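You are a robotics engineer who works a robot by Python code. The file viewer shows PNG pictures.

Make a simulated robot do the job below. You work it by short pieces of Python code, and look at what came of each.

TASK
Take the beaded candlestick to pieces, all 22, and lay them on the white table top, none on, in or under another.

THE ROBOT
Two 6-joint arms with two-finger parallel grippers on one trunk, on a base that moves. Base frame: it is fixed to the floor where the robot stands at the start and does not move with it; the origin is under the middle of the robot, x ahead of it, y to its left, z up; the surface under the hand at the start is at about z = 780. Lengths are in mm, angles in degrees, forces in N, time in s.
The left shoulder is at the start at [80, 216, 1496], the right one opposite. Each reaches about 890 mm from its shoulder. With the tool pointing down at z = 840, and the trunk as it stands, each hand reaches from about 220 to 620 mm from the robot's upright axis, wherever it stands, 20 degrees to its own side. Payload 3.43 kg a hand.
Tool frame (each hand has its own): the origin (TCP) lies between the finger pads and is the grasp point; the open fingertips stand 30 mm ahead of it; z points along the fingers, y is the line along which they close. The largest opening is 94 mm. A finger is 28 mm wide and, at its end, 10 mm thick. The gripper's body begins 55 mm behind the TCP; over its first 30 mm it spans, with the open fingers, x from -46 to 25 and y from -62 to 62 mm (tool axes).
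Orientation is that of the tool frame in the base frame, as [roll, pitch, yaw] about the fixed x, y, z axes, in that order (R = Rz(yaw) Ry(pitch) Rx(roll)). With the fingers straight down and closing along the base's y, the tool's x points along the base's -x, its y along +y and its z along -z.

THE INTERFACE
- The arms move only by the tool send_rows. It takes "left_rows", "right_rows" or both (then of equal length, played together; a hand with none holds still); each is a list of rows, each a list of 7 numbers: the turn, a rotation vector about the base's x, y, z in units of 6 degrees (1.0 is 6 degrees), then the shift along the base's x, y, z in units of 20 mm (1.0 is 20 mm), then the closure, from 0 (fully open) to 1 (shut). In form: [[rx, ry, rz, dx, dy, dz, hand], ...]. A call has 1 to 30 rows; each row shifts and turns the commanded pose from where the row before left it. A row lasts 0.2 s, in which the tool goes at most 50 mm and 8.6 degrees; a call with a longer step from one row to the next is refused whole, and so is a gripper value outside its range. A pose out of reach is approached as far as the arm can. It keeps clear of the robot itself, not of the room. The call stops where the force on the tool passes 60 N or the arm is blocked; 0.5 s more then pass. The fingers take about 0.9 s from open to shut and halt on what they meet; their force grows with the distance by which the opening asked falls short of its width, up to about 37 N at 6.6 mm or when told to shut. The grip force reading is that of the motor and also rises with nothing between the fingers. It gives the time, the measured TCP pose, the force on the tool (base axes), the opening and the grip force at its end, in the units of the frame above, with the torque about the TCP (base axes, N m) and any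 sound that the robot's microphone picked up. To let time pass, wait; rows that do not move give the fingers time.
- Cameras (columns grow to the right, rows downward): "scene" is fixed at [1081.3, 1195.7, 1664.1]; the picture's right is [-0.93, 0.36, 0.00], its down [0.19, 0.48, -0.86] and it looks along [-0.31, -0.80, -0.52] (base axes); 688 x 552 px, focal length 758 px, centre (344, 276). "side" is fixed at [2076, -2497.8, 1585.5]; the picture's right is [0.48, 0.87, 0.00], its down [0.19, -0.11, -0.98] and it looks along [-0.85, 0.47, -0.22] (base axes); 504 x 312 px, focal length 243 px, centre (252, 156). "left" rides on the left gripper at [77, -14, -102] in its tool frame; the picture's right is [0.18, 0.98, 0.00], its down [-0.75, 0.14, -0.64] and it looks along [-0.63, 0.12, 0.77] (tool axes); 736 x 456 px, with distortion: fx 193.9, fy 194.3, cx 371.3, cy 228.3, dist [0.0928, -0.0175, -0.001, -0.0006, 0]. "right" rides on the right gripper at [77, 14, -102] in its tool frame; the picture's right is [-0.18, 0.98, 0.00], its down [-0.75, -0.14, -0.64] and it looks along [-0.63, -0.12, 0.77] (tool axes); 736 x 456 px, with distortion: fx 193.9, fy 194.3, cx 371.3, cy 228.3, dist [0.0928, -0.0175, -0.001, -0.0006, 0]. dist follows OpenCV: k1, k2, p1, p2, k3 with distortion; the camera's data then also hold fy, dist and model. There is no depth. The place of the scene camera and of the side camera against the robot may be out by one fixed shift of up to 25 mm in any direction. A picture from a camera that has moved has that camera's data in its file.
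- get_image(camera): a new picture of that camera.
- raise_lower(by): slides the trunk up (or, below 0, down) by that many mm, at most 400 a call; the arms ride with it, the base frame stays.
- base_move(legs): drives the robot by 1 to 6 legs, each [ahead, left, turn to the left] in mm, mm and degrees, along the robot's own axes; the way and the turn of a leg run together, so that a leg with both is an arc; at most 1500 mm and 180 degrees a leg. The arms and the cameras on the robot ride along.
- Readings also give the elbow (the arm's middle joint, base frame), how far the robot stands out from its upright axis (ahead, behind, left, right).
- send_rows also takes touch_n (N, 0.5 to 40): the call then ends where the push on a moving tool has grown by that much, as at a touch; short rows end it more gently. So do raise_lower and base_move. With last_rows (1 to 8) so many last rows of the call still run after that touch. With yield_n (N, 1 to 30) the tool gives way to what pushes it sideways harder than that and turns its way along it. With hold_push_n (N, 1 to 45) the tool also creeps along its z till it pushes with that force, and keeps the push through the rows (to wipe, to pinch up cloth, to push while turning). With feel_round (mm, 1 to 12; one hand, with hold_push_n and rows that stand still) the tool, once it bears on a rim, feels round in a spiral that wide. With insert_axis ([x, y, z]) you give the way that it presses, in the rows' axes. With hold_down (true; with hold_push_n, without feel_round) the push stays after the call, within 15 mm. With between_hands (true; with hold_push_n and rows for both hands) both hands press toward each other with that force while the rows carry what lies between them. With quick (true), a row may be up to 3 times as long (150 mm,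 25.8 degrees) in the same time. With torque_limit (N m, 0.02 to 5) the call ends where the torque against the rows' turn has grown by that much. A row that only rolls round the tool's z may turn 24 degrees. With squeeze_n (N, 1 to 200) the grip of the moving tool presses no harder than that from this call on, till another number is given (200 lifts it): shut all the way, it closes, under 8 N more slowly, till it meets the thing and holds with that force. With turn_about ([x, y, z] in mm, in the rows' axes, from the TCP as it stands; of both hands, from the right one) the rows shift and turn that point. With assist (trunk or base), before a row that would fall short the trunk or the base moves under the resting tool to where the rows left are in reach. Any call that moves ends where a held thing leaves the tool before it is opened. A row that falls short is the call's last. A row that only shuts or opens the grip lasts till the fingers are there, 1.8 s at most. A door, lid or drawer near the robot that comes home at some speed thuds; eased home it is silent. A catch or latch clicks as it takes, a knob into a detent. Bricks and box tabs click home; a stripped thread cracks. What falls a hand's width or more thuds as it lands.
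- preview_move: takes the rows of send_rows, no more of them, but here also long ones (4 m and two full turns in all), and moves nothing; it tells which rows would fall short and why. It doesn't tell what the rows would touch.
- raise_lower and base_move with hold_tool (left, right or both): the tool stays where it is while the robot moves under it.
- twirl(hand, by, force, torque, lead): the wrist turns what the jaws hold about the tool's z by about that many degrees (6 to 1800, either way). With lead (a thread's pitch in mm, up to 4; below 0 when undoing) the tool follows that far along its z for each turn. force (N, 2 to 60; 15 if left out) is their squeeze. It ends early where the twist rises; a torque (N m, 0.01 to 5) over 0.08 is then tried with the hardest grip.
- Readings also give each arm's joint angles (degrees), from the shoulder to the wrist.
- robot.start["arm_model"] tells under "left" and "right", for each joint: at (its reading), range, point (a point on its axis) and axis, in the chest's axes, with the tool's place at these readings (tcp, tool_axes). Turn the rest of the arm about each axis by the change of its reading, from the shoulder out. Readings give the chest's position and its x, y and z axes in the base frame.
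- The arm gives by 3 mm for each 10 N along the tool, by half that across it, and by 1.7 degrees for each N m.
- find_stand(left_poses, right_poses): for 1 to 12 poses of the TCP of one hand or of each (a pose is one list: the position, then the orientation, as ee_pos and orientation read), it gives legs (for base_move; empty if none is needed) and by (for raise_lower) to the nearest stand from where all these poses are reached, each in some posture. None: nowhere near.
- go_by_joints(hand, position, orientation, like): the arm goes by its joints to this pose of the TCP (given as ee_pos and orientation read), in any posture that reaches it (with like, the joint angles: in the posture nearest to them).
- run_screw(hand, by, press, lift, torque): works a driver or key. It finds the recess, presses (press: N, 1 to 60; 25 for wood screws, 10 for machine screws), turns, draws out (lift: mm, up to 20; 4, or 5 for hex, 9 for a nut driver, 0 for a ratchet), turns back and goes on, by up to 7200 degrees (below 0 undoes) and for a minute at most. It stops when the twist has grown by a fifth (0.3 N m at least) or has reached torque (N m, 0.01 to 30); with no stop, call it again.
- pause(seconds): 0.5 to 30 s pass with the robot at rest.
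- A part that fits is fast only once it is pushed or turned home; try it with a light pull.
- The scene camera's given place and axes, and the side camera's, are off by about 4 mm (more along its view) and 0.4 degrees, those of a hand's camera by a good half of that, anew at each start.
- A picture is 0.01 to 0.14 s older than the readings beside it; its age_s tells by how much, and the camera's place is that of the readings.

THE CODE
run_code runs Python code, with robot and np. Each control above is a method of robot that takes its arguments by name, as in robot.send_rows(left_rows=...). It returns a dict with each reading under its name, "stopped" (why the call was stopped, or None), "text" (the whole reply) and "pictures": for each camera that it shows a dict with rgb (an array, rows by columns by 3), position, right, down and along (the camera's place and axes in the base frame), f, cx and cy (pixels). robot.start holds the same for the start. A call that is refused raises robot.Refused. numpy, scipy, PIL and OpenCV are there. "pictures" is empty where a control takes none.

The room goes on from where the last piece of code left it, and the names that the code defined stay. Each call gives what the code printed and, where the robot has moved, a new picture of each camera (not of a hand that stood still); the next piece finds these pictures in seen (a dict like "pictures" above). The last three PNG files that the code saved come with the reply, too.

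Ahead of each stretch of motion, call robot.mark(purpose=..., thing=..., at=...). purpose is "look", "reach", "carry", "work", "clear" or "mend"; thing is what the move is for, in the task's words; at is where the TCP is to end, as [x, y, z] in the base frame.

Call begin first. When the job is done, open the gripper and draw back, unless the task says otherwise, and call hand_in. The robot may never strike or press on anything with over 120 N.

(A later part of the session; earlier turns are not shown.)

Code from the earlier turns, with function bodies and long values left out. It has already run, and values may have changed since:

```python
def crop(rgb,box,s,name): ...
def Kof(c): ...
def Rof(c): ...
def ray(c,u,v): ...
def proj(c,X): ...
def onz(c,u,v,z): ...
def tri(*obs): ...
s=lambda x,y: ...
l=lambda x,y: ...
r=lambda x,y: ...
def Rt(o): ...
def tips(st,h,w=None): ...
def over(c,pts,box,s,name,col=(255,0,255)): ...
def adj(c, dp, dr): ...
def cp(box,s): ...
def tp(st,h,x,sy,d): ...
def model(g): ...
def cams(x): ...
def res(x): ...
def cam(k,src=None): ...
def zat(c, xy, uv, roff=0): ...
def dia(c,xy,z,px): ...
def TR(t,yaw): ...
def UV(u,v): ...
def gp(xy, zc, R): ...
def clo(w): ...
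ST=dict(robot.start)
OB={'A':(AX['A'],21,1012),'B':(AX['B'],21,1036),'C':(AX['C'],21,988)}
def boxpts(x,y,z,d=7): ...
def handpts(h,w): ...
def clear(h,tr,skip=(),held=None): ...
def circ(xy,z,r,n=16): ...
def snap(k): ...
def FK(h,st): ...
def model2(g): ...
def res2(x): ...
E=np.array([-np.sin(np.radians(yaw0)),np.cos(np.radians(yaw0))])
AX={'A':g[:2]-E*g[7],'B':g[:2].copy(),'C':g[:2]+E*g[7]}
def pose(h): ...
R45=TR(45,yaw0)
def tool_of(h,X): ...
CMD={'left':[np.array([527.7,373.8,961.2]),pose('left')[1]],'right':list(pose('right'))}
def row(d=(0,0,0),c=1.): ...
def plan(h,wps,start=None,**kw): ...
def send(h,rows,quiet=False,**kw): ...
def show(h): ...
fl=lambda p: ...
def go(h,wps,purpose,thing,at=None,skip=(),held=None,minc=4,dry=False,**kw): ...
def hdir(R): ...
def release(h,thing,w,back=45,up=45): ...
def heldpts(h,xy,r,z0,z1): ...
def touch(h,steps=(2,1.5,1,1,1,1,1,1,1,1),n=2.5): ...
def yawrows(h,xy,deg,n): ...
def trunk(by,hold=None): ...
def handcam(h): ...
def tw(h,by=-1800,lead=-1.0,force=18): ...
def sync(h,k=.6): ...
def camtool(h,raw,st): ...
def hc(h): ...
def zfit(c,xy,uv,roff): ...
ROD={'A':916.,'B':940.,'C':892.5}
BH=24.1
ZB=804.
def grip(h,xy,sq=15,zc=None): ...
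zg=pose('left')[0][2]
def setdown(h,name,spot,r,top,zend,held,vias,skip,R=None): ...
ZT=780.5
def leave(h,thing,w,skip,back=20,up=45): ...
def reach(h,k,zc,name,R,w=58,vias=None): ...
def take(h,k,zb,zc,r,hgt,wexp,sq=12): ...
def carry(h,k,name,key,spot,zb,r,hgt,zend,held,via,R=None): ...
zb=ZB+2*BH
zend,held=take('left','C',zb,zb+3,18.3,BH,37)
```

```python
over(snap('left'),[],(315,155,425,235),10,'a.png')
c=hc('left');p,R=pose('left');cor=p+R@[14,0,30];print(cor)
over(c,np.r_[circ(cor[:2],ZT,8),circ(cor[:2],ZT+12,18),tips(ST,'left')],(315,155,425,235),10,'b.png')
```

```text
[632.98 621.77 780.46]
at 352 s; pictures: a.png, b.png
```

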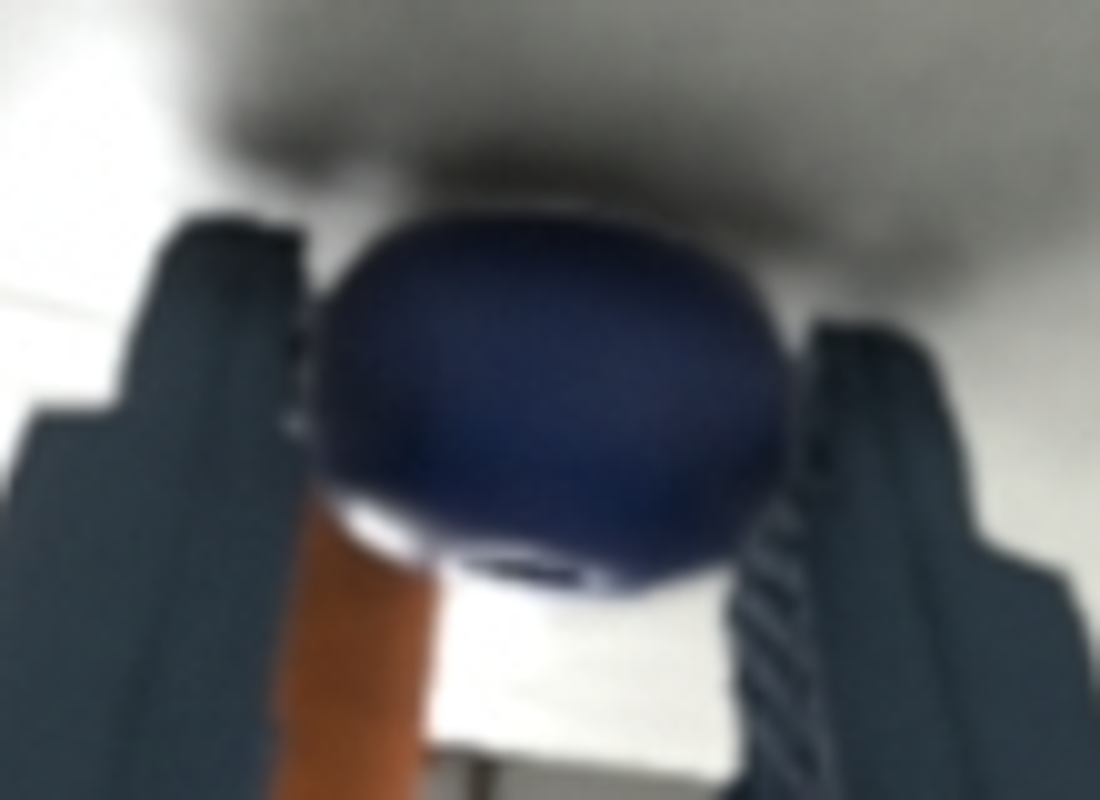

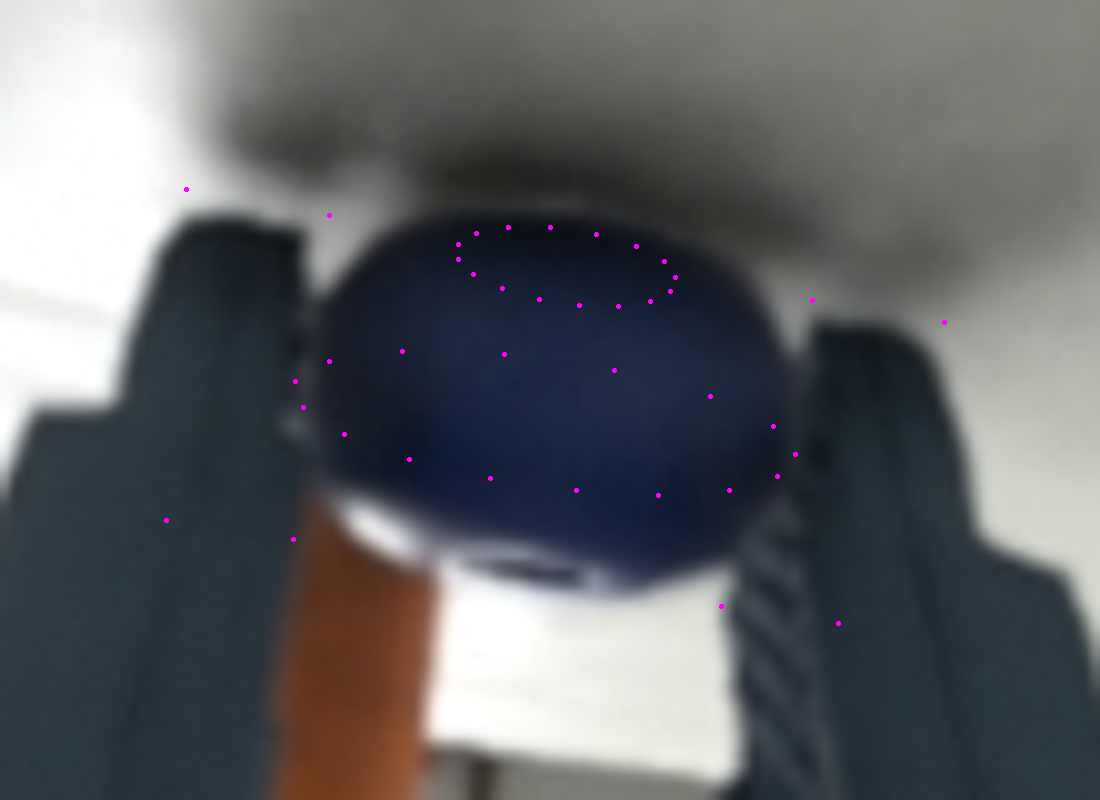

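```python
ZT=780.;ZE=778.7
def take(h,k,zb,zc,r,hgt,wexp,sq=14):
    grip(h,AX[k],sq,zc);assert abs(ST[h+'_gripper_width']-wexp)<3.5,'width'
    zg=pose(h)[0][2];return zg-(zb-ZE),heldpts(h,AX[k],r,zb,zb+hgt)
leave('left','blue round bead, left stack',54,['C3'],30,45)
zb=ZB+BH;nm='white spacer, left stack'
reach('left','C',zb+4,nm,R45,w=50,vias=[dict(p=np.r_[UV(200,-45),895],b=60)])
over(snap('left'),[],(290,90,450,250),5,'a.png')
zend,held=take('left','C',zb,zb+4,11.7,BH,23)
s_=carry('left','C',nm,'C2',UV(262,126),zb,11.7,BH,zend,held,UV(200,20))
```

```text
left t 352.6 stop - [622.   619.42 810.67] err [-0.68 -0.48 -0.89] F [-0.2, -0.4, 0.6] w 54.5 gf 0.1 
None 4 rows [((0.5, 0.0), ('finger', 'table')), ((19.5, 0.0), ('cam', 'table')), ((31.5, 0.0), ('finger', 'candleC'))]
left t 353.8 stop - [591.41 615.34 856.74] err [-1.5  -0.81  0.18] F [0.0, 0.1, 0.6] w 54.5 gf 0.0 
reach 12 rows [((16.4, 12.0), ('body', 'B')), ((28.1, 12.0), ('finger', 'base')), ((28.7, 12.0), ('body', 'C'))]
left t 357.3 stop - [527.3  370.98 863.05] err [ 0.5   0.14 -0.16] F [0.3, 0.2, 0.4] w 51.4 gf 0.0 
left t 360.0 stop - [527.86 371.01 862.96] err [ 0.81  0.1  -0.18] F [0.9, 1.6, -0.1] w 22.3 gf 11.1 
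  offset was [-0.52 -0.15  0.15] False
carry 14 rows [((6.4, 14.0), ('finger', 'table')), ((16.3, 0.0), ('body', 'B')), ((24.1, 14.0), ('finger', 'C3'))]
left t 363.3 stop - [631.13 554.13 818.6 ] err [-0.05  1.7   1.04] F [-0.4, -0.5, -1.0] w 22.3 gf 10.4 
left t 365.3 stop stopped in row 7 (left hand): the force on the tool changed by as much as was asked; the commanded pose now li [630.89 552.61 812.05] err [-0.28  0.18  0.  ] F [0.5, 0.6, 1.3] w 22.3 gf 11.2 
  placed white spacer, left stack z err -1.5 touch
at 365 s; pictures: scene, left, side, a.png
```

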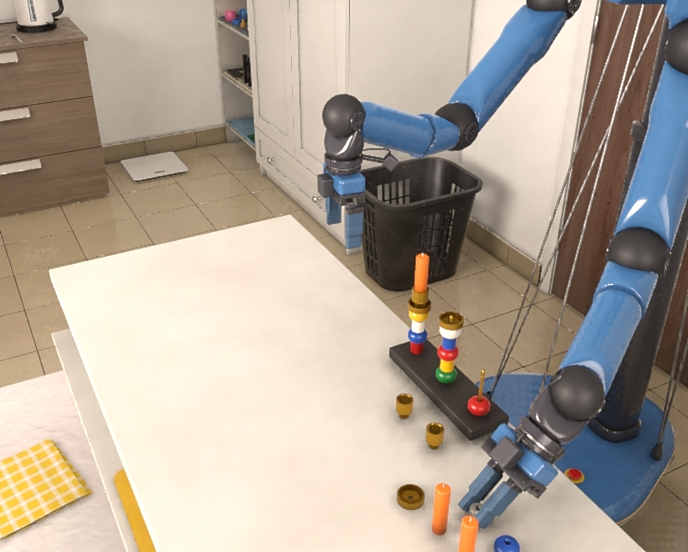

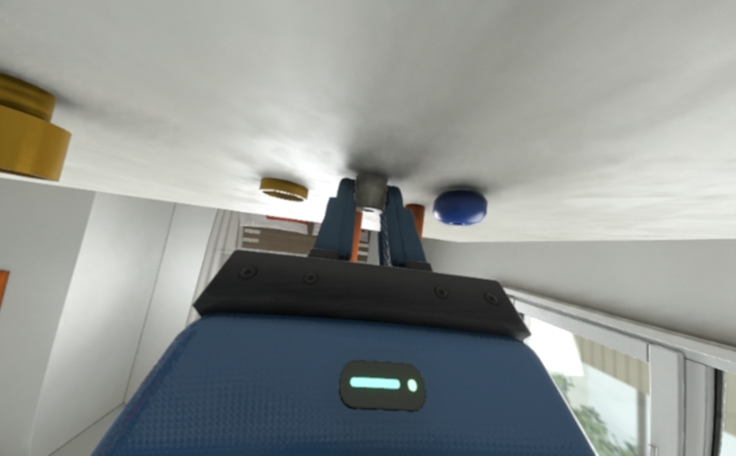

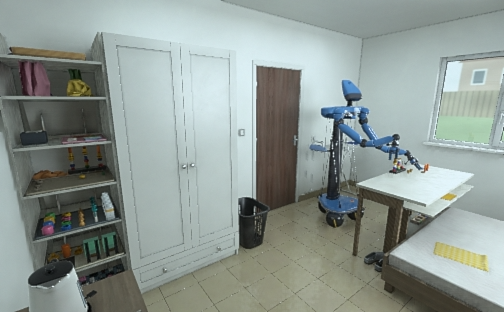

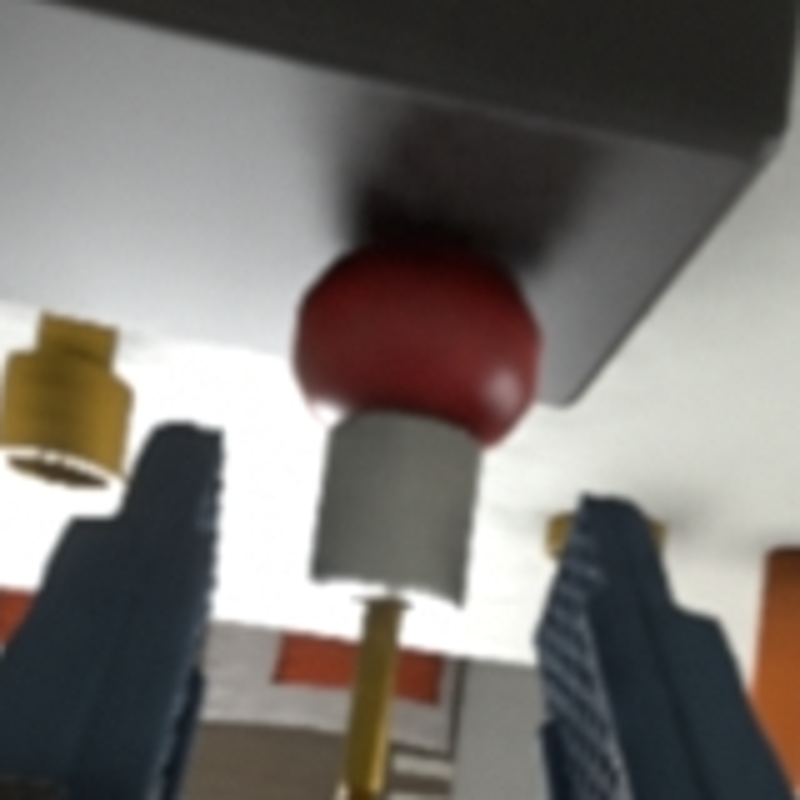

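```python
leave('left','white spacer, left stack',48,['C2'],30,45)
OB['C']=(AX['C'],3.5,893)
zb=ZB;nm='red round bead, left stack'
reach('left','C',zb+3,nm,R45,w=58,vias=[dict(p=np.r_[UV(190,-40),880],b=50)])
over(snap('left'),[],(290,110,450,270),5,'a.png')
zend,held=take('left','C',zb,zb+3,18.3,BH,36)
s_=carry('left','C',nm,'C1',UV(192,126),zb,18.3,BH,zend,held,UV(180,30))
```

```text
left t 366.0 stop - [630.15 552.05 813.33] err [-1.03 -0.38  1.27] F [-0.1, 0.4, 0.5] w 48.5 gf 0.1 
None 4 rows [((0.9, 0.0), ('finger', 'table')), ((10.5, 0.0), ('finger', 'C3')), ((20.0, 0.0), ('cam', 'table'))]
left t 367.3 stop - [599.79 548.01 856.89] err [-1.62 -0.67 -0.17] F [-0.1, 0.5, 0.4] w 48.5 gf 0.0 
reach 11 rows [((3.0, 11.0), ('finger', 'base')), ((16.4, 11.0), ('body', 'B')), ((22.0, 11.0), ('body', 'C'))]
left t 370.1 stop - [527.36 368.99 838.05] err [ 0.57 -1.85 -0.06] F [1.1, 0.4, -0.5] w 58.4 gf 0.0 
left t 372.6 stop - [527.36 370.26 839.37] err [ 0.74 -1.56  1.19] F [0.8, -0.3, 0.5] w 35.2 gf 11.3 
  offset was [-0.46  1.91  0.1 ] True
carry 15 rows [((-1.3, 0.0), ('held', 'base')), ((3.1, 0.0), ('finger', 'base')), ((7.0, 15.0), ('finger', 'table'))]
Traceback (most recent call last):
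  File "code43", line 8, in <module>
    s_=carry('left','C',nm,'C1',UV(192,126),zb,18.3,BH,zend,held,UV(180,30))
  File "code39", line 21, in carry
    go(h,vias+[dict(p=t_+[0,0,50],R=R,b=35),dict(p=t_+[0,0,4.],v=110)],'carry',name,at=t_,skip=[k],held=held)
    ~~^^^^^^^^^^^^^^^^^^^^^^^^^^^^^^^^^^^^^^^^^^^^^^^^^^^^^^^^^^^^^^^^^^^^^^^^^^^^^^^^^^^^^^^^^^^^^^^^^^^^^^^
  File "code16", line 25, in go
    assert not bad,bad
           ^^^^^^^
AssertionError: [((-1.3, 0.0), ('held', 'base'))]
at 373 s; pictures: scene, left, side, a.png
```

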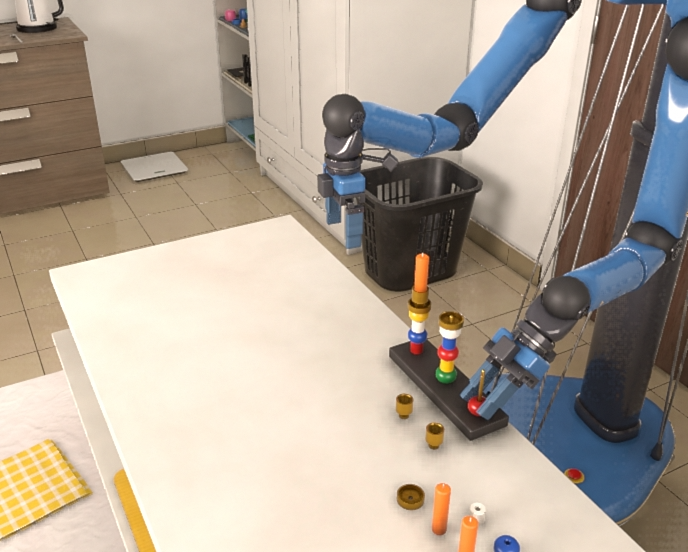

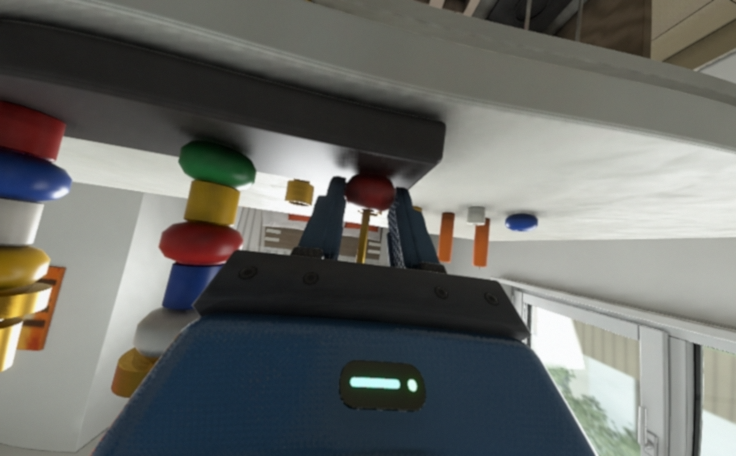

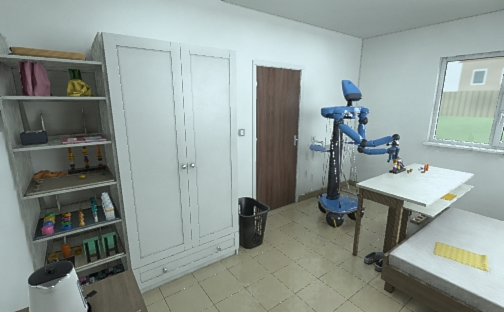

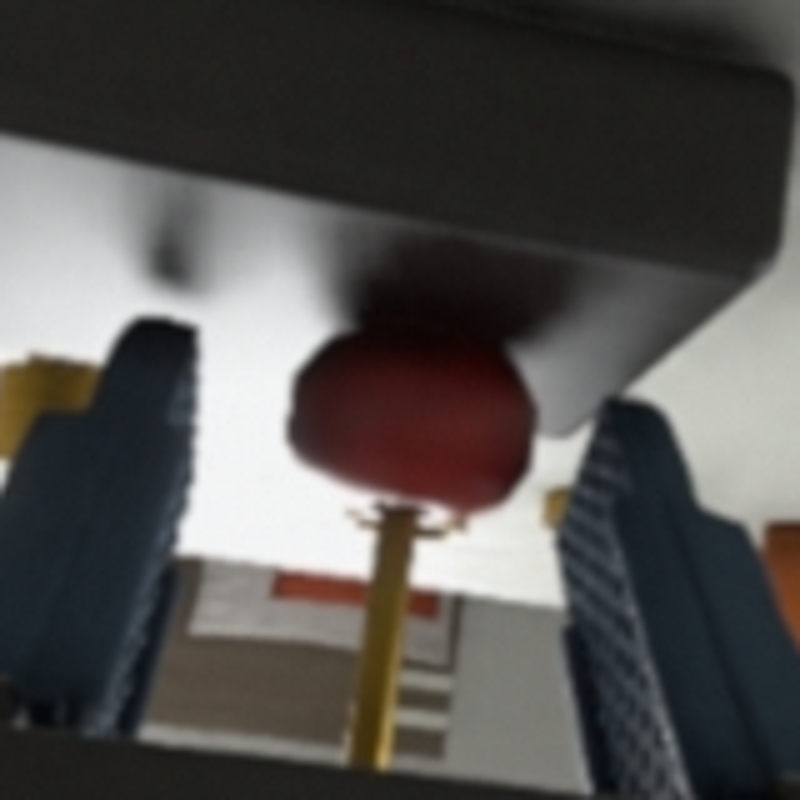

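```python
def go(h,wps,purpose,thing,at=None,skip=(),held=None,minc=4,dry=False,**kw):
    rows,tr=plan(h,wps);cl=clear(h,tr,skip,held);print(purpose,len(rows),'rows',cl[:3])
    if dry: return rows,tr
    bad=[c for c in cl if c[0][0]<minc and not(c[1][0] in('finger','held') and c[1][1] in('table','base') and (c[0][0]>-.5 or (c[0][1]==0 and c[0][0]>-3)))]
    assert not bad,bad
    pv=robot.preview_move(**{h+'_rows':rows})['text'];assert pv.startswith('every'),pv
    if purpose: robot.mark(purpose=purpose,thing=thing,at=fl(tr[0][-1] if at is None else at))
    return send(h,rows,**kw)
s_=carry('left','C',nm,'C1',UV(192,126),zb,18.3,BH,zend,held,UV(180,30))
```

```text
carry 15 rows [((-1.3, 0.0), ('held', 'base')), ((3.1, 0.0), ('finger', 'base')), ((7.0, 15.0), ('finger', 'table'))]
left t 376.1 stop - [643.76 484.18 818.73] err [3.83 1.2  0.65] F [-0.7, -0.2, -1.1] w 35.2 gf 11.1 
left t 378.0 stop stopped in row 7 (left hand): the force on the tool changed by as much as was asked; the commanded pose now li [641.01 482.39 813.04] err [ 1.07 -0.58  0.  ] F [-0.2, 0.1, 0.8] w 35.2 gf 11.3 
  placed red round bead, left stack z err -1.0 touch
at 378 s; pictures: scene, left, side
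```

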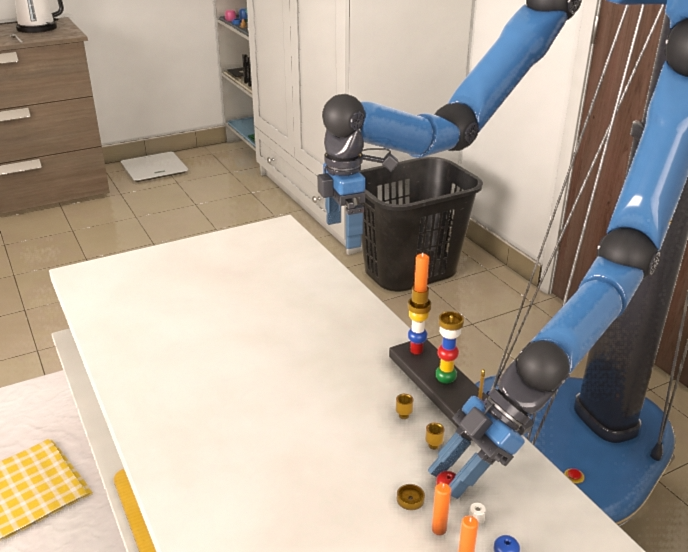

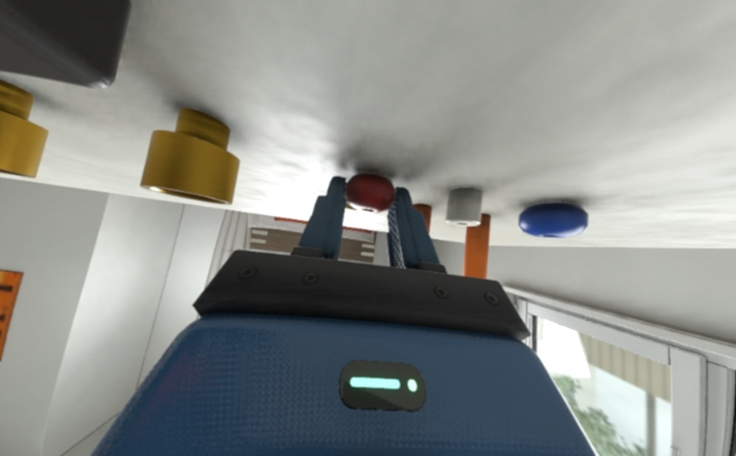

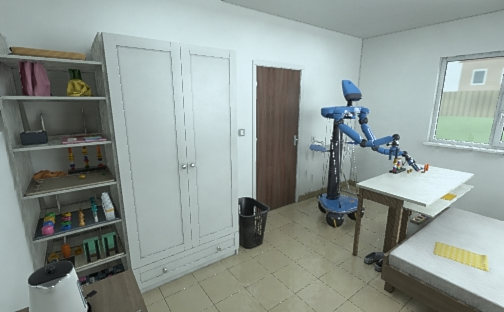

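```python
leave('left','red round bead, left stack',54,['C1'],25,50)
zb=924.6;nm='middle drip pan'
reach('left','B',zb+1,nm,R45,w=62,vias=[dict(p=np.r_[UV(175,10),950],b=50),dict(p=np.r_[UV(80,-65),985],b=40)])
over(snap('left'),[],(290,110,450,270),5,'a.png')
zend,held=take('left','B',zb,zb+1,20.5,11,42)
s_=carry('left','B',nm,'panB',UV(335,69),zb,20.5,11,max(zend,811.5),held,UV(190,10))
```

```text
left t 378.8 stop - [641.61 482.09 813.3 ] err [ 1.68 -0.89  0.26] F [0.0, -0.4, 0.0] w 54.5 gf 0.1 
None 4 rows [((1.9, 0.0), ('finger', 'table')), ((16.3, 0.0), ('finger', 'C2')), ((21.0, 0.0), ('cam', 'table'))]
left t 380.1 stop - [617.25 479.78 864.26] err [ 2.12 -0.07  1.22] F [-0.4, -1.0, 0.3] w 54.5 gf 0.1 
reach 13 rows [((21.8, 13.0), ('body', 'A')), ((25.6, 12.5), ('finger', 'A')), ((32.8, 0.0), ('finger', 'C1'))]
left t 383.1 stop - [540.25 276.35 956.4 ] err [ 1.57 -0.24 -0.32] F [0.5, 0.1, -0.1] w 62.4 gf 0.1 
left t 385.4 stop - [539.6  276.5  957.14] err [0.14 0.04 0.58] F [0.1, -0.9, 0.8] w 41.6 gf 11.3 
  offset was [-1.56  0.11  0.32] False
carry 15 rows [((4.4, 15.0), ('finger', 'table')), ((18.5, 15.0), ('held', 'C3')), ((21.2, 0.0), ('body', 'A'))]
left t 389.0 stop - [564.12 618.44 815.72] err [-1.38  0.72  0.22] F [-0.4, -0.1, -1.4] w 41.6 gf 11.5 
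left t 390.8 stop stopped in row 6 (left hand): the force on the tool changed by as much as was asked; the commanded pose now li [564.65 619.25 811.71] err [-0.85  1.53  0.  ] F [0.7, 0.5, -0.7] w 41.6 gf 10.8 
  placed middle drip pan z err 0.2 touch
at 391 s; pictures: scene, left, side, a.png
```

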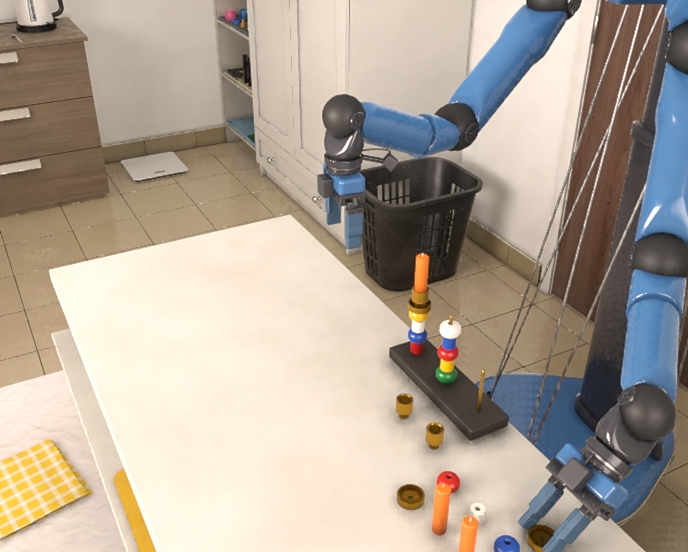

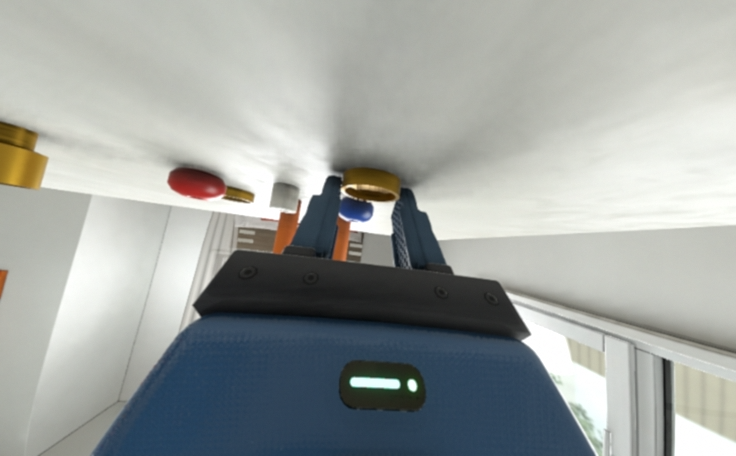

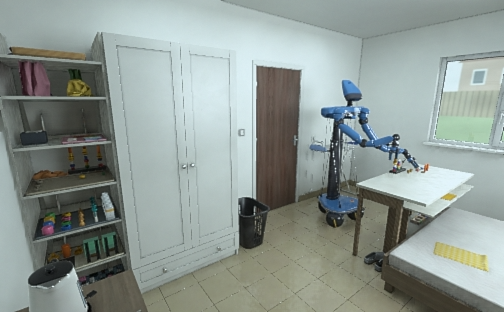

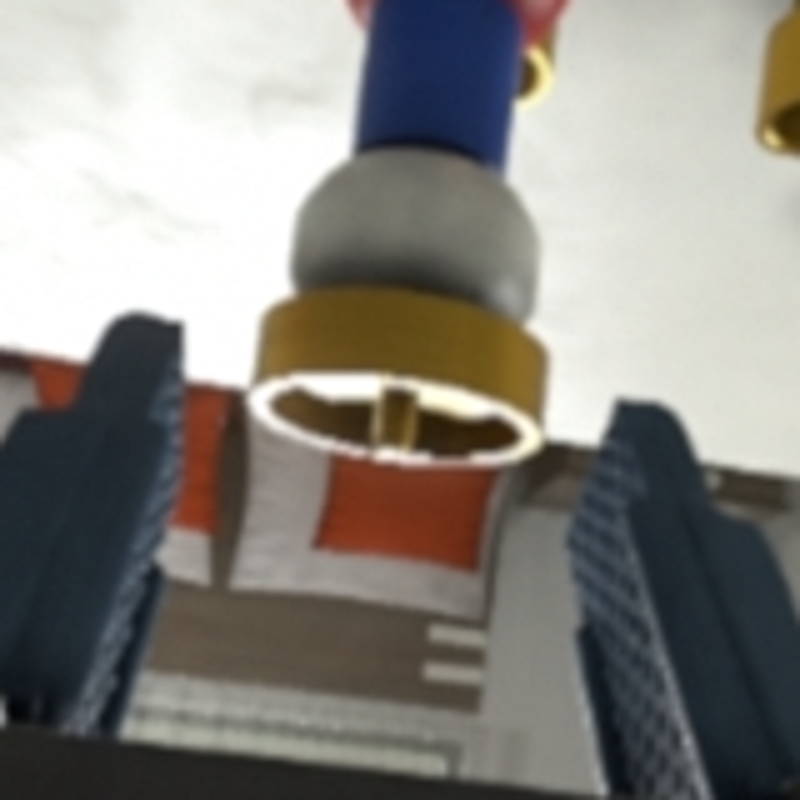

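```python
def piece(h,k,i,kind,nm,key,spot,vias,cvia,R,Rp=None,img='a.png'):
    zb=ZB+i*BH
    r,wexp,dz,w=(18.3,35.5,3,58) if kind=='round' else (11.7,22.5,4,50)
    OB[k]=(AX[k],3.5,ROD[k])
    if i>0: OB[k+'low']=(AX[k],18.5,zb-6)
    else: OB.pop(k+'low',None)
    pg=gp(AX[k],zb+dz,R);d=hdir(R)
    go(h,vias+[dict(p=pg-d*58+[0,0,30],R=R,b=35,c=clo(w)),dict(p=pg,v=110)],'reach',nm,skip=[k,k+'low']);sync(h,.5)
    over(snap(h),[],(290,110,450,270),3,img)
    OB.pop(k+'low',None)
    zend,held=take(h,k,zb,zb+dz,r,BH,wexp)
    s_=carry(h,k,nm,key,spot,zb,r,BH,zend,held,cvia,Rp);assert s_
    return (nm,54 if kind=='round' else 48,[key])
leave('left','middle drip pan',58,['panB'],30,50)
last=piece('left','B',4,'round','white round bead, middle stack','B5',UV(263,70),[dict(p=np.r_[UV(200,-40),950],b=50),dict(p=np.r_[UV(80,-65),965],b=40)],UV(170,10),R45)
leave('left',*last,25,50)
last=piece('left','B',3,'spacer','blue spacer, middle stack','B4',UV(192,70),[dict(p=np.r_[UV(175,-35),940],b=50),dict(p=np.r_[UV(80,-65),945],b=40)],UV(150,10),R45,img='b.png')
```

```text
left t 391.4 stop - [564.97 619.32 811.63] err [-0.53  1.59 -0.08] F [-0.7, 0.1, -0.2] w 57.4 gf 0.0 
None 4 rows [((0.6, 0.0), ('finger', 'table')), ((25.6, 0.0), ('finger', 'C3')), ((26.5, 0.0), ('cam', 'table'))]
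left t 392.8 stop - [535.76 613.53 861.73] err [ 0.03 -0.45  0.02] F [-0.4, 0.7, -0.9] w 57.4 gf 0.1 
reach 14 rows [((16.1, 14.0), ('body', 'A')), ((27.6, 13.5), ('finger', 'A')), ((43.2, 0.0), ('finger', 'panB'))]
left t 396.0 stop - [537.99 276.64 935.69] err [-0.69  0.05  1.18] F [-0.9, 0.2, 0.3] w 57.4 gf 0.0 
left t 398.9 stop - [537.86 276.87 935.93] err [-0.47  0.26  0.83] F [0.2, -0.8, 2.3] w 35.1 gf 11.4 
  offset was [ 0.8  -0.07 -1.14] False
carry 15 rows [((7.1, 15.0), ('finger', 'table')), ((16.3, 0.0), ('body', 'A')), ((25.1, 15.0), ('finger', 'panB'))]
left t 402.6 stop - [574.53 546.14 819.24] err [-0.96 -0.27  1.  ] F [-1.4, -0.6, -0.7] w 35.1 gf 10.9 
left t 404.6 stop stopped in row 8 (left hand): the force on the tool changed by as much as was asked; the commanded pose now li [574.2  547.45 813.84] err [-1.3   1.03  0.  ] F [-0.4, 0.9, -0.2] w 35.1 gf 10.8 
  placed white round bead, middle stack z err -0.4 touch
left t 405.3 stop - [575.04 547.24 812.79] err [-0.46  0.83 -1.05] F [-0.3, 1.0, 0.2] w 54.4 gf 0.1 
None 4 rows [((2.7, 0.0), ('finger', 'table')), ((15.5, 0.0), ('finger', 'panB')), ((27.1, 0.0), ('cam', 'table'))]
left t 406.5 stop - [549.38 543.45 862.25] err [-1.31  0.16 -1.59] F [0.1, 0.5, 0.2] w 54.4 gf 0.0 
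reach 13 rows [((16.1, 13.0), ('body', 'A')), ((31.6, 12.5), ('finger', 'A')), ((32.1, 0.0), ('finger', 'B5'))]
left t 409.5 stop - [535.42 277.71 910.61] err [-3.25  1.12 -0.81] F [-0.2, 0.3, -1.0] w 50.3 gf 0.2 
left t 412.6 stop - [540.04 276.11 911.9 ] err [-0.14  0.24  0.14] F [-0.4, -0.3, -0.6] w 22.1 gf 11.1 
  offset was [ 3.14 -1.28  0.76] True
carry 16 rows [((7.2, 16.0), ('finger', 'table')), ((14.7, 2.0), ('body', 'A')), ((20.4, 16.0), ('finger', 'C1'))]
left t 416.2 stop - [586.04 474.98 819.1 ] err [ 1.67 -1.    0.8 ] F [0.0, 0.7, -0.6] w 22.1 gf 10.9 
left t 418.3 stop stopped in row 8 (left hand): the force on the tool changed by as much as was asked; the commanded pose now li [586.19 475.86 813.02] err [ 1.82 -0.12  0.  ] F [1.5, 0.7, 1.3] w 22.1 gf 11.0 
  placed blue spacer, middle stack z err -1.3 touch
at 418 s; pictures: scene, left, side, a.png, b.png
```

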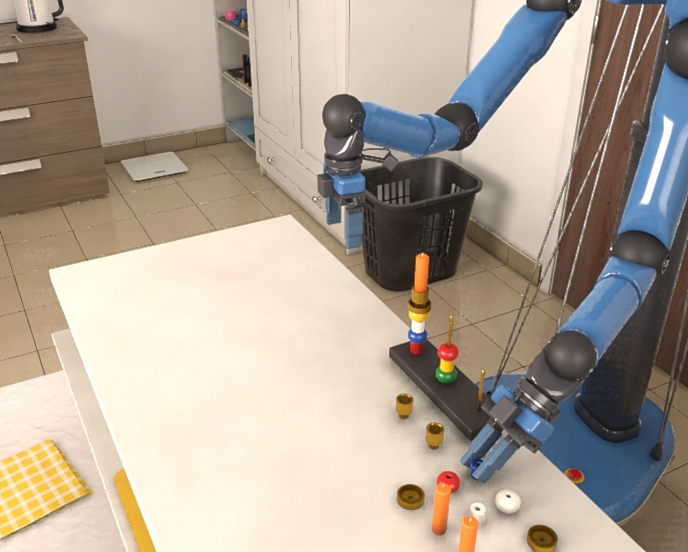

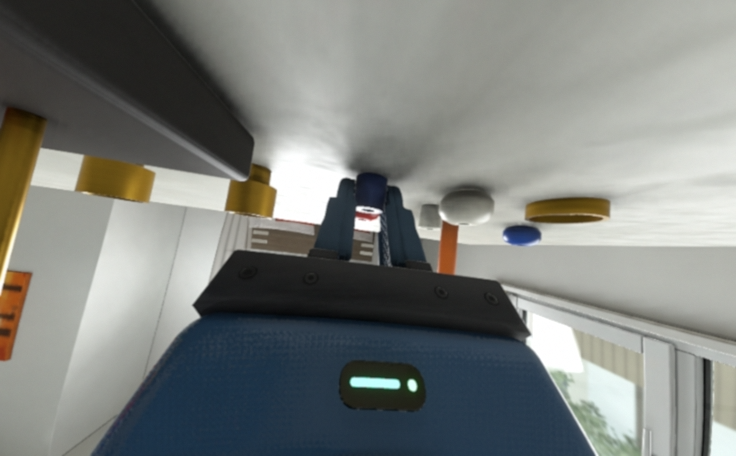

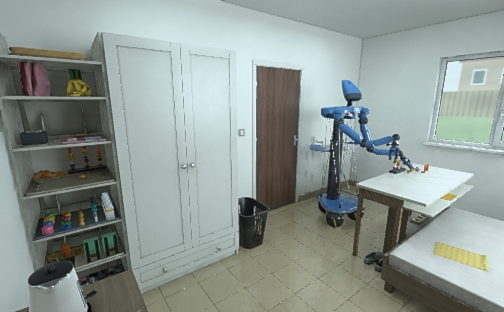

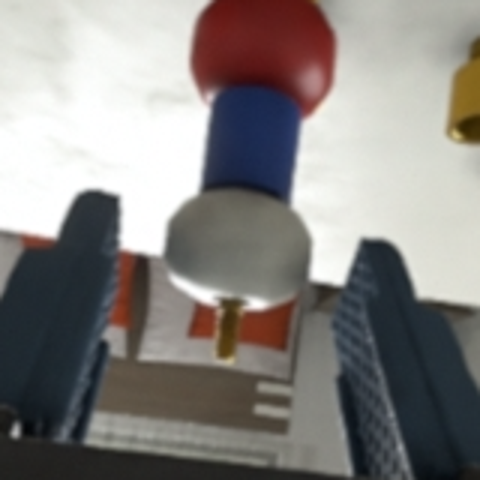

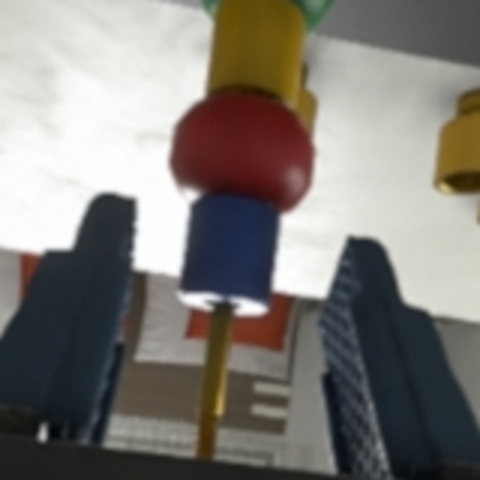

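```python
leave('left',*last,30,45)
last=piece('left','B',2,'round','red round bead, middle stack','B3',UV(335,13),[dict(p=np.r_[UV(180,-55),905],b=40),dict(p=np.r_[UV(80,-70),920],b=40)],UV(190,0),R45)
leave('left',*last,25,45)
last=piece('left','B',1,'spacer','yellow spacer, middle stack','B2',UV(263,15),[dict(p=np.r_[UV(200,-65),890],b=50),dict(p=np.r_[UV(80,-70),895],b=40)],UV(170,0),R45,img='b.png')
```

```text
left t 419.1 stop - [586.33 476.34 812.35] err [ 1.96  0.37 -0.67] F [-0.2, -0.1, 0.0] w 48.1 gf 0.1 
None 4 rows [((1.9, 0.0), ('finger', 'table')), ((14.4, 0.0), ('finger', 'B5')), ((22.0, 1.75), ('finger', 'base'))]
left t 420.4 stop - [556.28 472.52 858.55] err [1.67 0.3  0.53] F [-0.2, -0.2, -0.4] w 48.1 gf 0.0 
reach 12 rows [((16.1, 12.0), ('body', 'A')), ((22.9, 12.0), ('body', 'B')), ((27.6, 11.5), ('finger', 'A'))]
left t 423.2 stop - [539.24 276.37 884.5 ] err [ 0.56 -0.21 -1.82] F [0.2, -0.1, -0.1] w 58.1 gf 0.1 
left t 425.9 stop - [538.47 276.96 886.23] err [ 0.08  0.22 -0.99] F [-0.3, 0.3, 1.1] w 35.4 gf 10.2 
  offset was [-0.57  0.26  1.82] True
carry 19 rows [((5.6, 19.0), ('finger', 'table')), ((16.4, 0.0), ('body', 'A')), ((16.6, 18.0), ('held', 'panB'))]
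left t 430.1 stop - [511.64 610.97 815.72] err [ 1.71  0.25 -1.02] F [0.2, 0.2, -0.4] w 35.4 gf 11.2 
left t 431.7 stop stopped in row 5 (left hand): the force on the tool changed by as much as was asked; the commanded pose now li [511.21 610.55 812.79] err [ 1.28 -0.18  0.  ] F [-0.3, 0.4, 0.9] w 35.4 gf 11.3 
  placed red round bead, middle stack z err 0.1 touch
left t 432.6 stop - [511.34 610.57 812.69] err [ 1.4  -0.15 -0.11] F [-0.1, -0.6, 0.2] w 54.3 gf 0.1 
None 4 rows [((1.7, 0.0), ('finger', 'table')), ((24.9, 0.0), ('finger', 'panB')), ((31.2, 0.0), ('finger', 'B5'))]
left t 433.8 stop - [486.44 605.08 858.83] err [ 1.31 -2.52  1.04] F [0.4, -0.1, 0.9] w 54.3 gf 0.0 
reach 13 rows [((14.5, 13.0), ('body', 'B')), ((16.1, 13.0), ('body', 'A')), ((28.1, 13.0), ('finger', 'base'))]
left t 436.8 stop - [538.28 277.61 864.17] err [-0.4   1.03  0.96] F [0.3, 0.4, -0.3] w 49.6 gf 0.1 
left t 439.7 stop - [538.88 276.17 861.9 ] err [ 0.1   0.24 -0.79] F [0.1, 0.0, -0.4] w 22.3 gf 10.9 
  offset was [ 0.31 -1.16 -1.  ] True
carry 19 rows [((5.4, 19.0), ('finger', 'table')), ((14.4, 0.0), ('body', 'B')), ((15.5, 0.0), ('body', 'A'))]
left t 444.1 stop - [521.14 539.76 816.25] err [ 0.21  0.22 -0.25] F [0.1, 0.5, 0.2] w 22.3 gf 11.1 
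left t 445.7 stop stopped in row 6 (left hand): the force on the tool changed by as much as was asked; the commanded pose now li [521.12 540.18 812.16] err [0.2  0.64 0.  ] F [-0.1, 0.0, 0.7] w 22.3 gf 11.2 
  placed yellow spacer, middle stack z err -0.3 touch
at 446 s; pictures: scene, left, side, a.png, b.png
```

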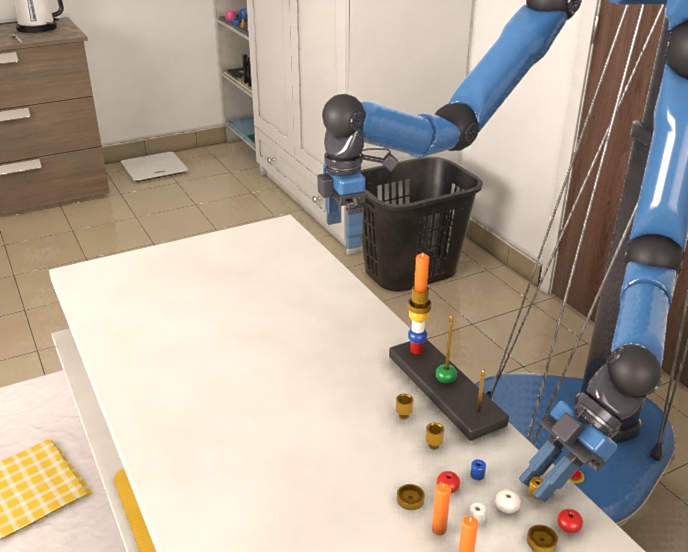

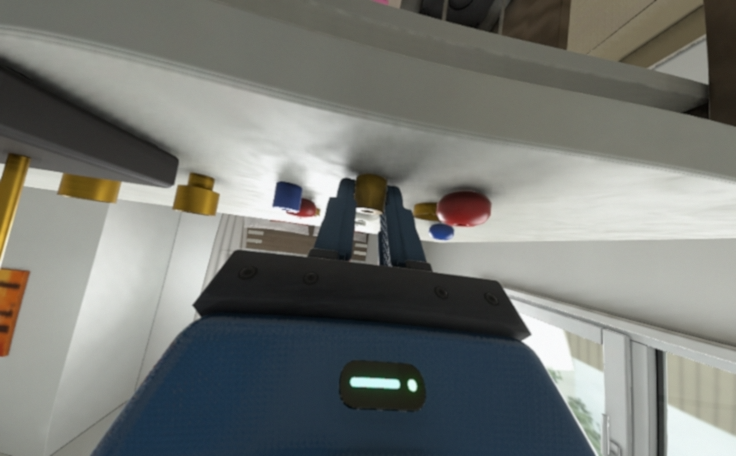

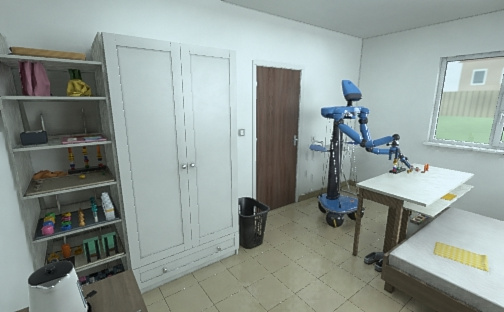

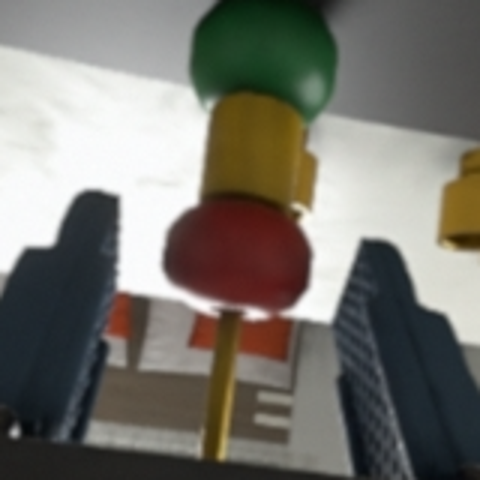

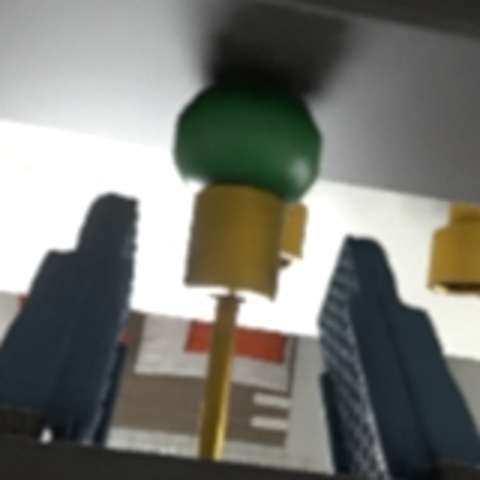

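```python
leave('left',*last,25,45)
last=piece('left','B',0,'round','green round bead, middle stack','B1',UV(194,15),[dict(p=np.r_[UV(190,-65),872],b=40),dict(p=np.r_[UV(80,-72),872],b=40)],UV(160,0),R45)
over(snap('left'),[],(290,130,450,250),4,'b.png')
leave('left',*last,90,130)
```

```text
left t 446.5 stop - [521.88 539.49 812.68] err [ 0.95 -0.05  0.52] F [0.3, -0.5, 0.0] w 48.1 gf 0.0 
None 4 rows [((1.0, 0.0), ('finger', 'table')), ((13.8, 0.0), ('finger', 'B3')), ((22.8, 0.0), ('finger', 'B5'))]
left t 447.6 stop - [495.99 536.82 857.11] err [-0.13  0.4  -0.05] F [-0.8, 0.7, 0.0] w 48.1 gf 0.0 
reach 12 rows [((3.0, 12.0), ('finger', 'base')), ((14.5, 12.0), ('body', 'B')), ((16.1, 12.0), ('body', 'A'))]
left t 450.4 stop - [538.6  276.78 839.01] err [-0.07  0.19  0.9 ] F [0.4, -0.2, 0.0] w 58.4 gf 0.2 
left t 452.9 stop - [538.49 276.47 839.83] err [-0.15 -0.21  1.26] F [1.5, -0.8, 0.2] w 35.3 gf 10.9 
  offset was [ 0.12 -0.34 -0.89] False
carry 19 rows [((-1.3, 0.0), ('held', 'base')), ((3.4, 0.0), ('finger', 'base')), ((7.4, 19.0), ('finger', 'table'))]
left t 457.3 stop - [531.14 469.95 819.3 ] err [ 1.59 -1.13  0.78] F [0.0, 0.1, -1.2] w 35.3 gf 11.1 
left t 459.6 stop stopped in row 9 (left hand): the force on the tool changed by as much as was asked; the commanded pose now li [530.18 471.06 813.08] err [ 0.63 -0.02  0.  ] F [0.6, 0.6, 0.9] w 35.3 gf 11.3 
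  placed green round bead, middle stack z err -1.4 touch
left t 460.4 stop - [530.52 471.35 812.22] err [ 0.97  0.27 -0.86] F [0.0, 0.1, -0.1] w 54.2 gf 0.1 
None 7 rows [((2.0, 0.0), ('finger', 'table')), ((15.9, 0.0), ('finger', 'B2')), ((21.0, 1.5), ('finger', 'base'))]
left t 462.2 stop - [441.01 457.53 941.35] err [ 0.75 -2.3  -1.73] F [0.0, -0.5, -0.4] w 54.2 gf 0.1
at 462 s; pictures: scene, left, side, a.png, b.png
```

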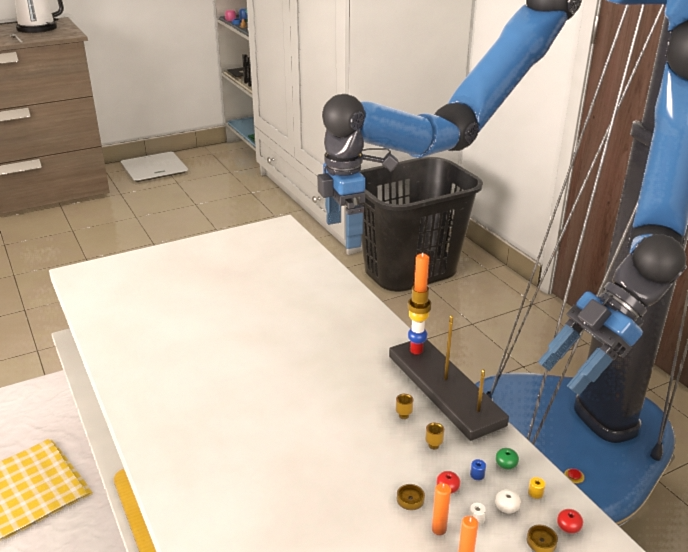

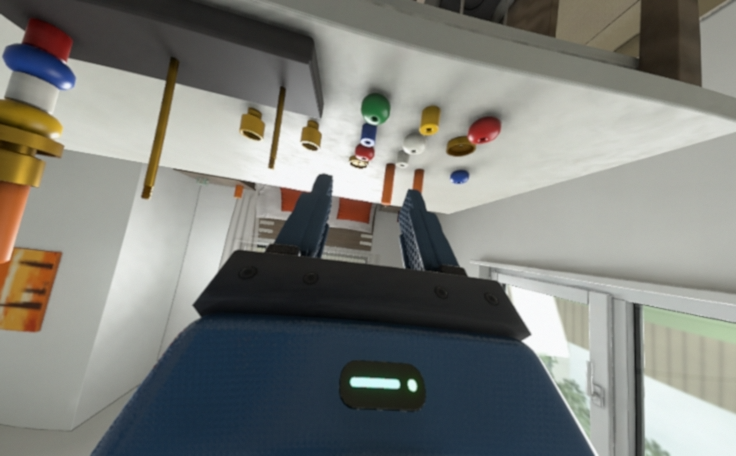

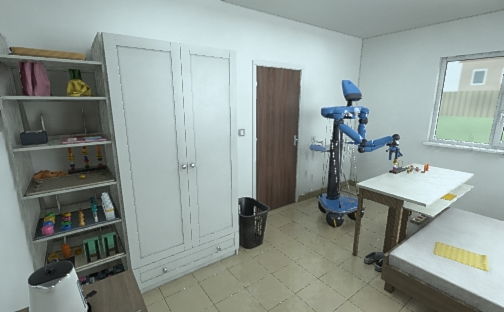

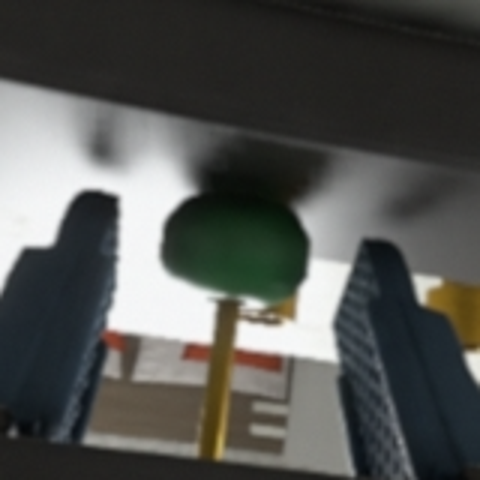

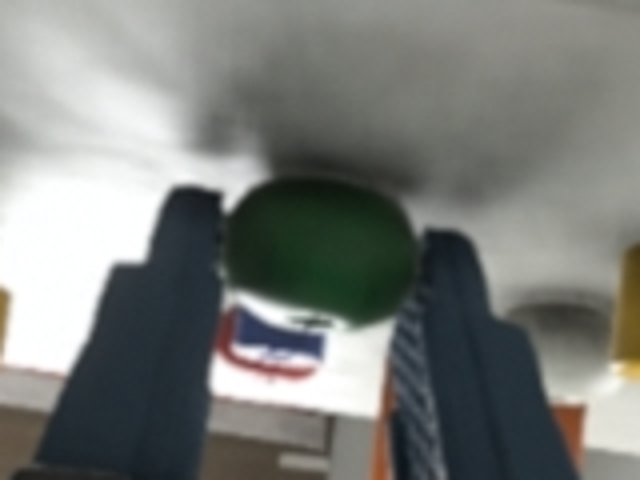

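```python
AX['A']=AX['B']-E*95.0;print(AX['A'])
OB['A']=(AX['A'],21,1012)
CMD['right'][0]=(CMD['right'][0]+pose('right')[0])/2
RA=TR(45,25);pg=gp(AX['A'],954.5,RA)-hdir(RA)*4
pre=pg-hdir(RA)*55+[0,0,5]
go('right',[dict(p=np.r_[535,80,1000],R=TR(30,18),b=50),dict(p=pre,R=RA,c=clo(56))],'reach','right candle',at=pg)
sync('right',.5);print(ST['right_joint angles'])
c=hc('right')
over(c,np.r_[circ(AX['A'],1006.5,11.2),circ(AX['A'],943.5,14.6),circ(AX['A'],911.5,20.4),circ(AX['A'],840,18),tips(ST,'right')],(280,50,470,280),5,'a.png')
over(snap('scene'),tips(ST,'right'),(390,220,500,330),8,'b.png')
```

```text
[561.78 183.75]
reach 9 rows [((14.3, 6.5), ('finger', 'A')), ((62.9, 5.5), ('body', 'A')), ((91.5, 9.0), ('finger', 'B'))]
right t 464.5 stop - [498.64 152.04 990.93] err [ 0.58 -1.99  0.32] F [-0.5, -0.1, 0.1] w 55.8 gf 0.0 
[-47.0, 15.7, 0.0, 107.8, -15.7, -80.7, 18.4]
at 465 s; pictures: scene, right, side, a.png, b.png
```

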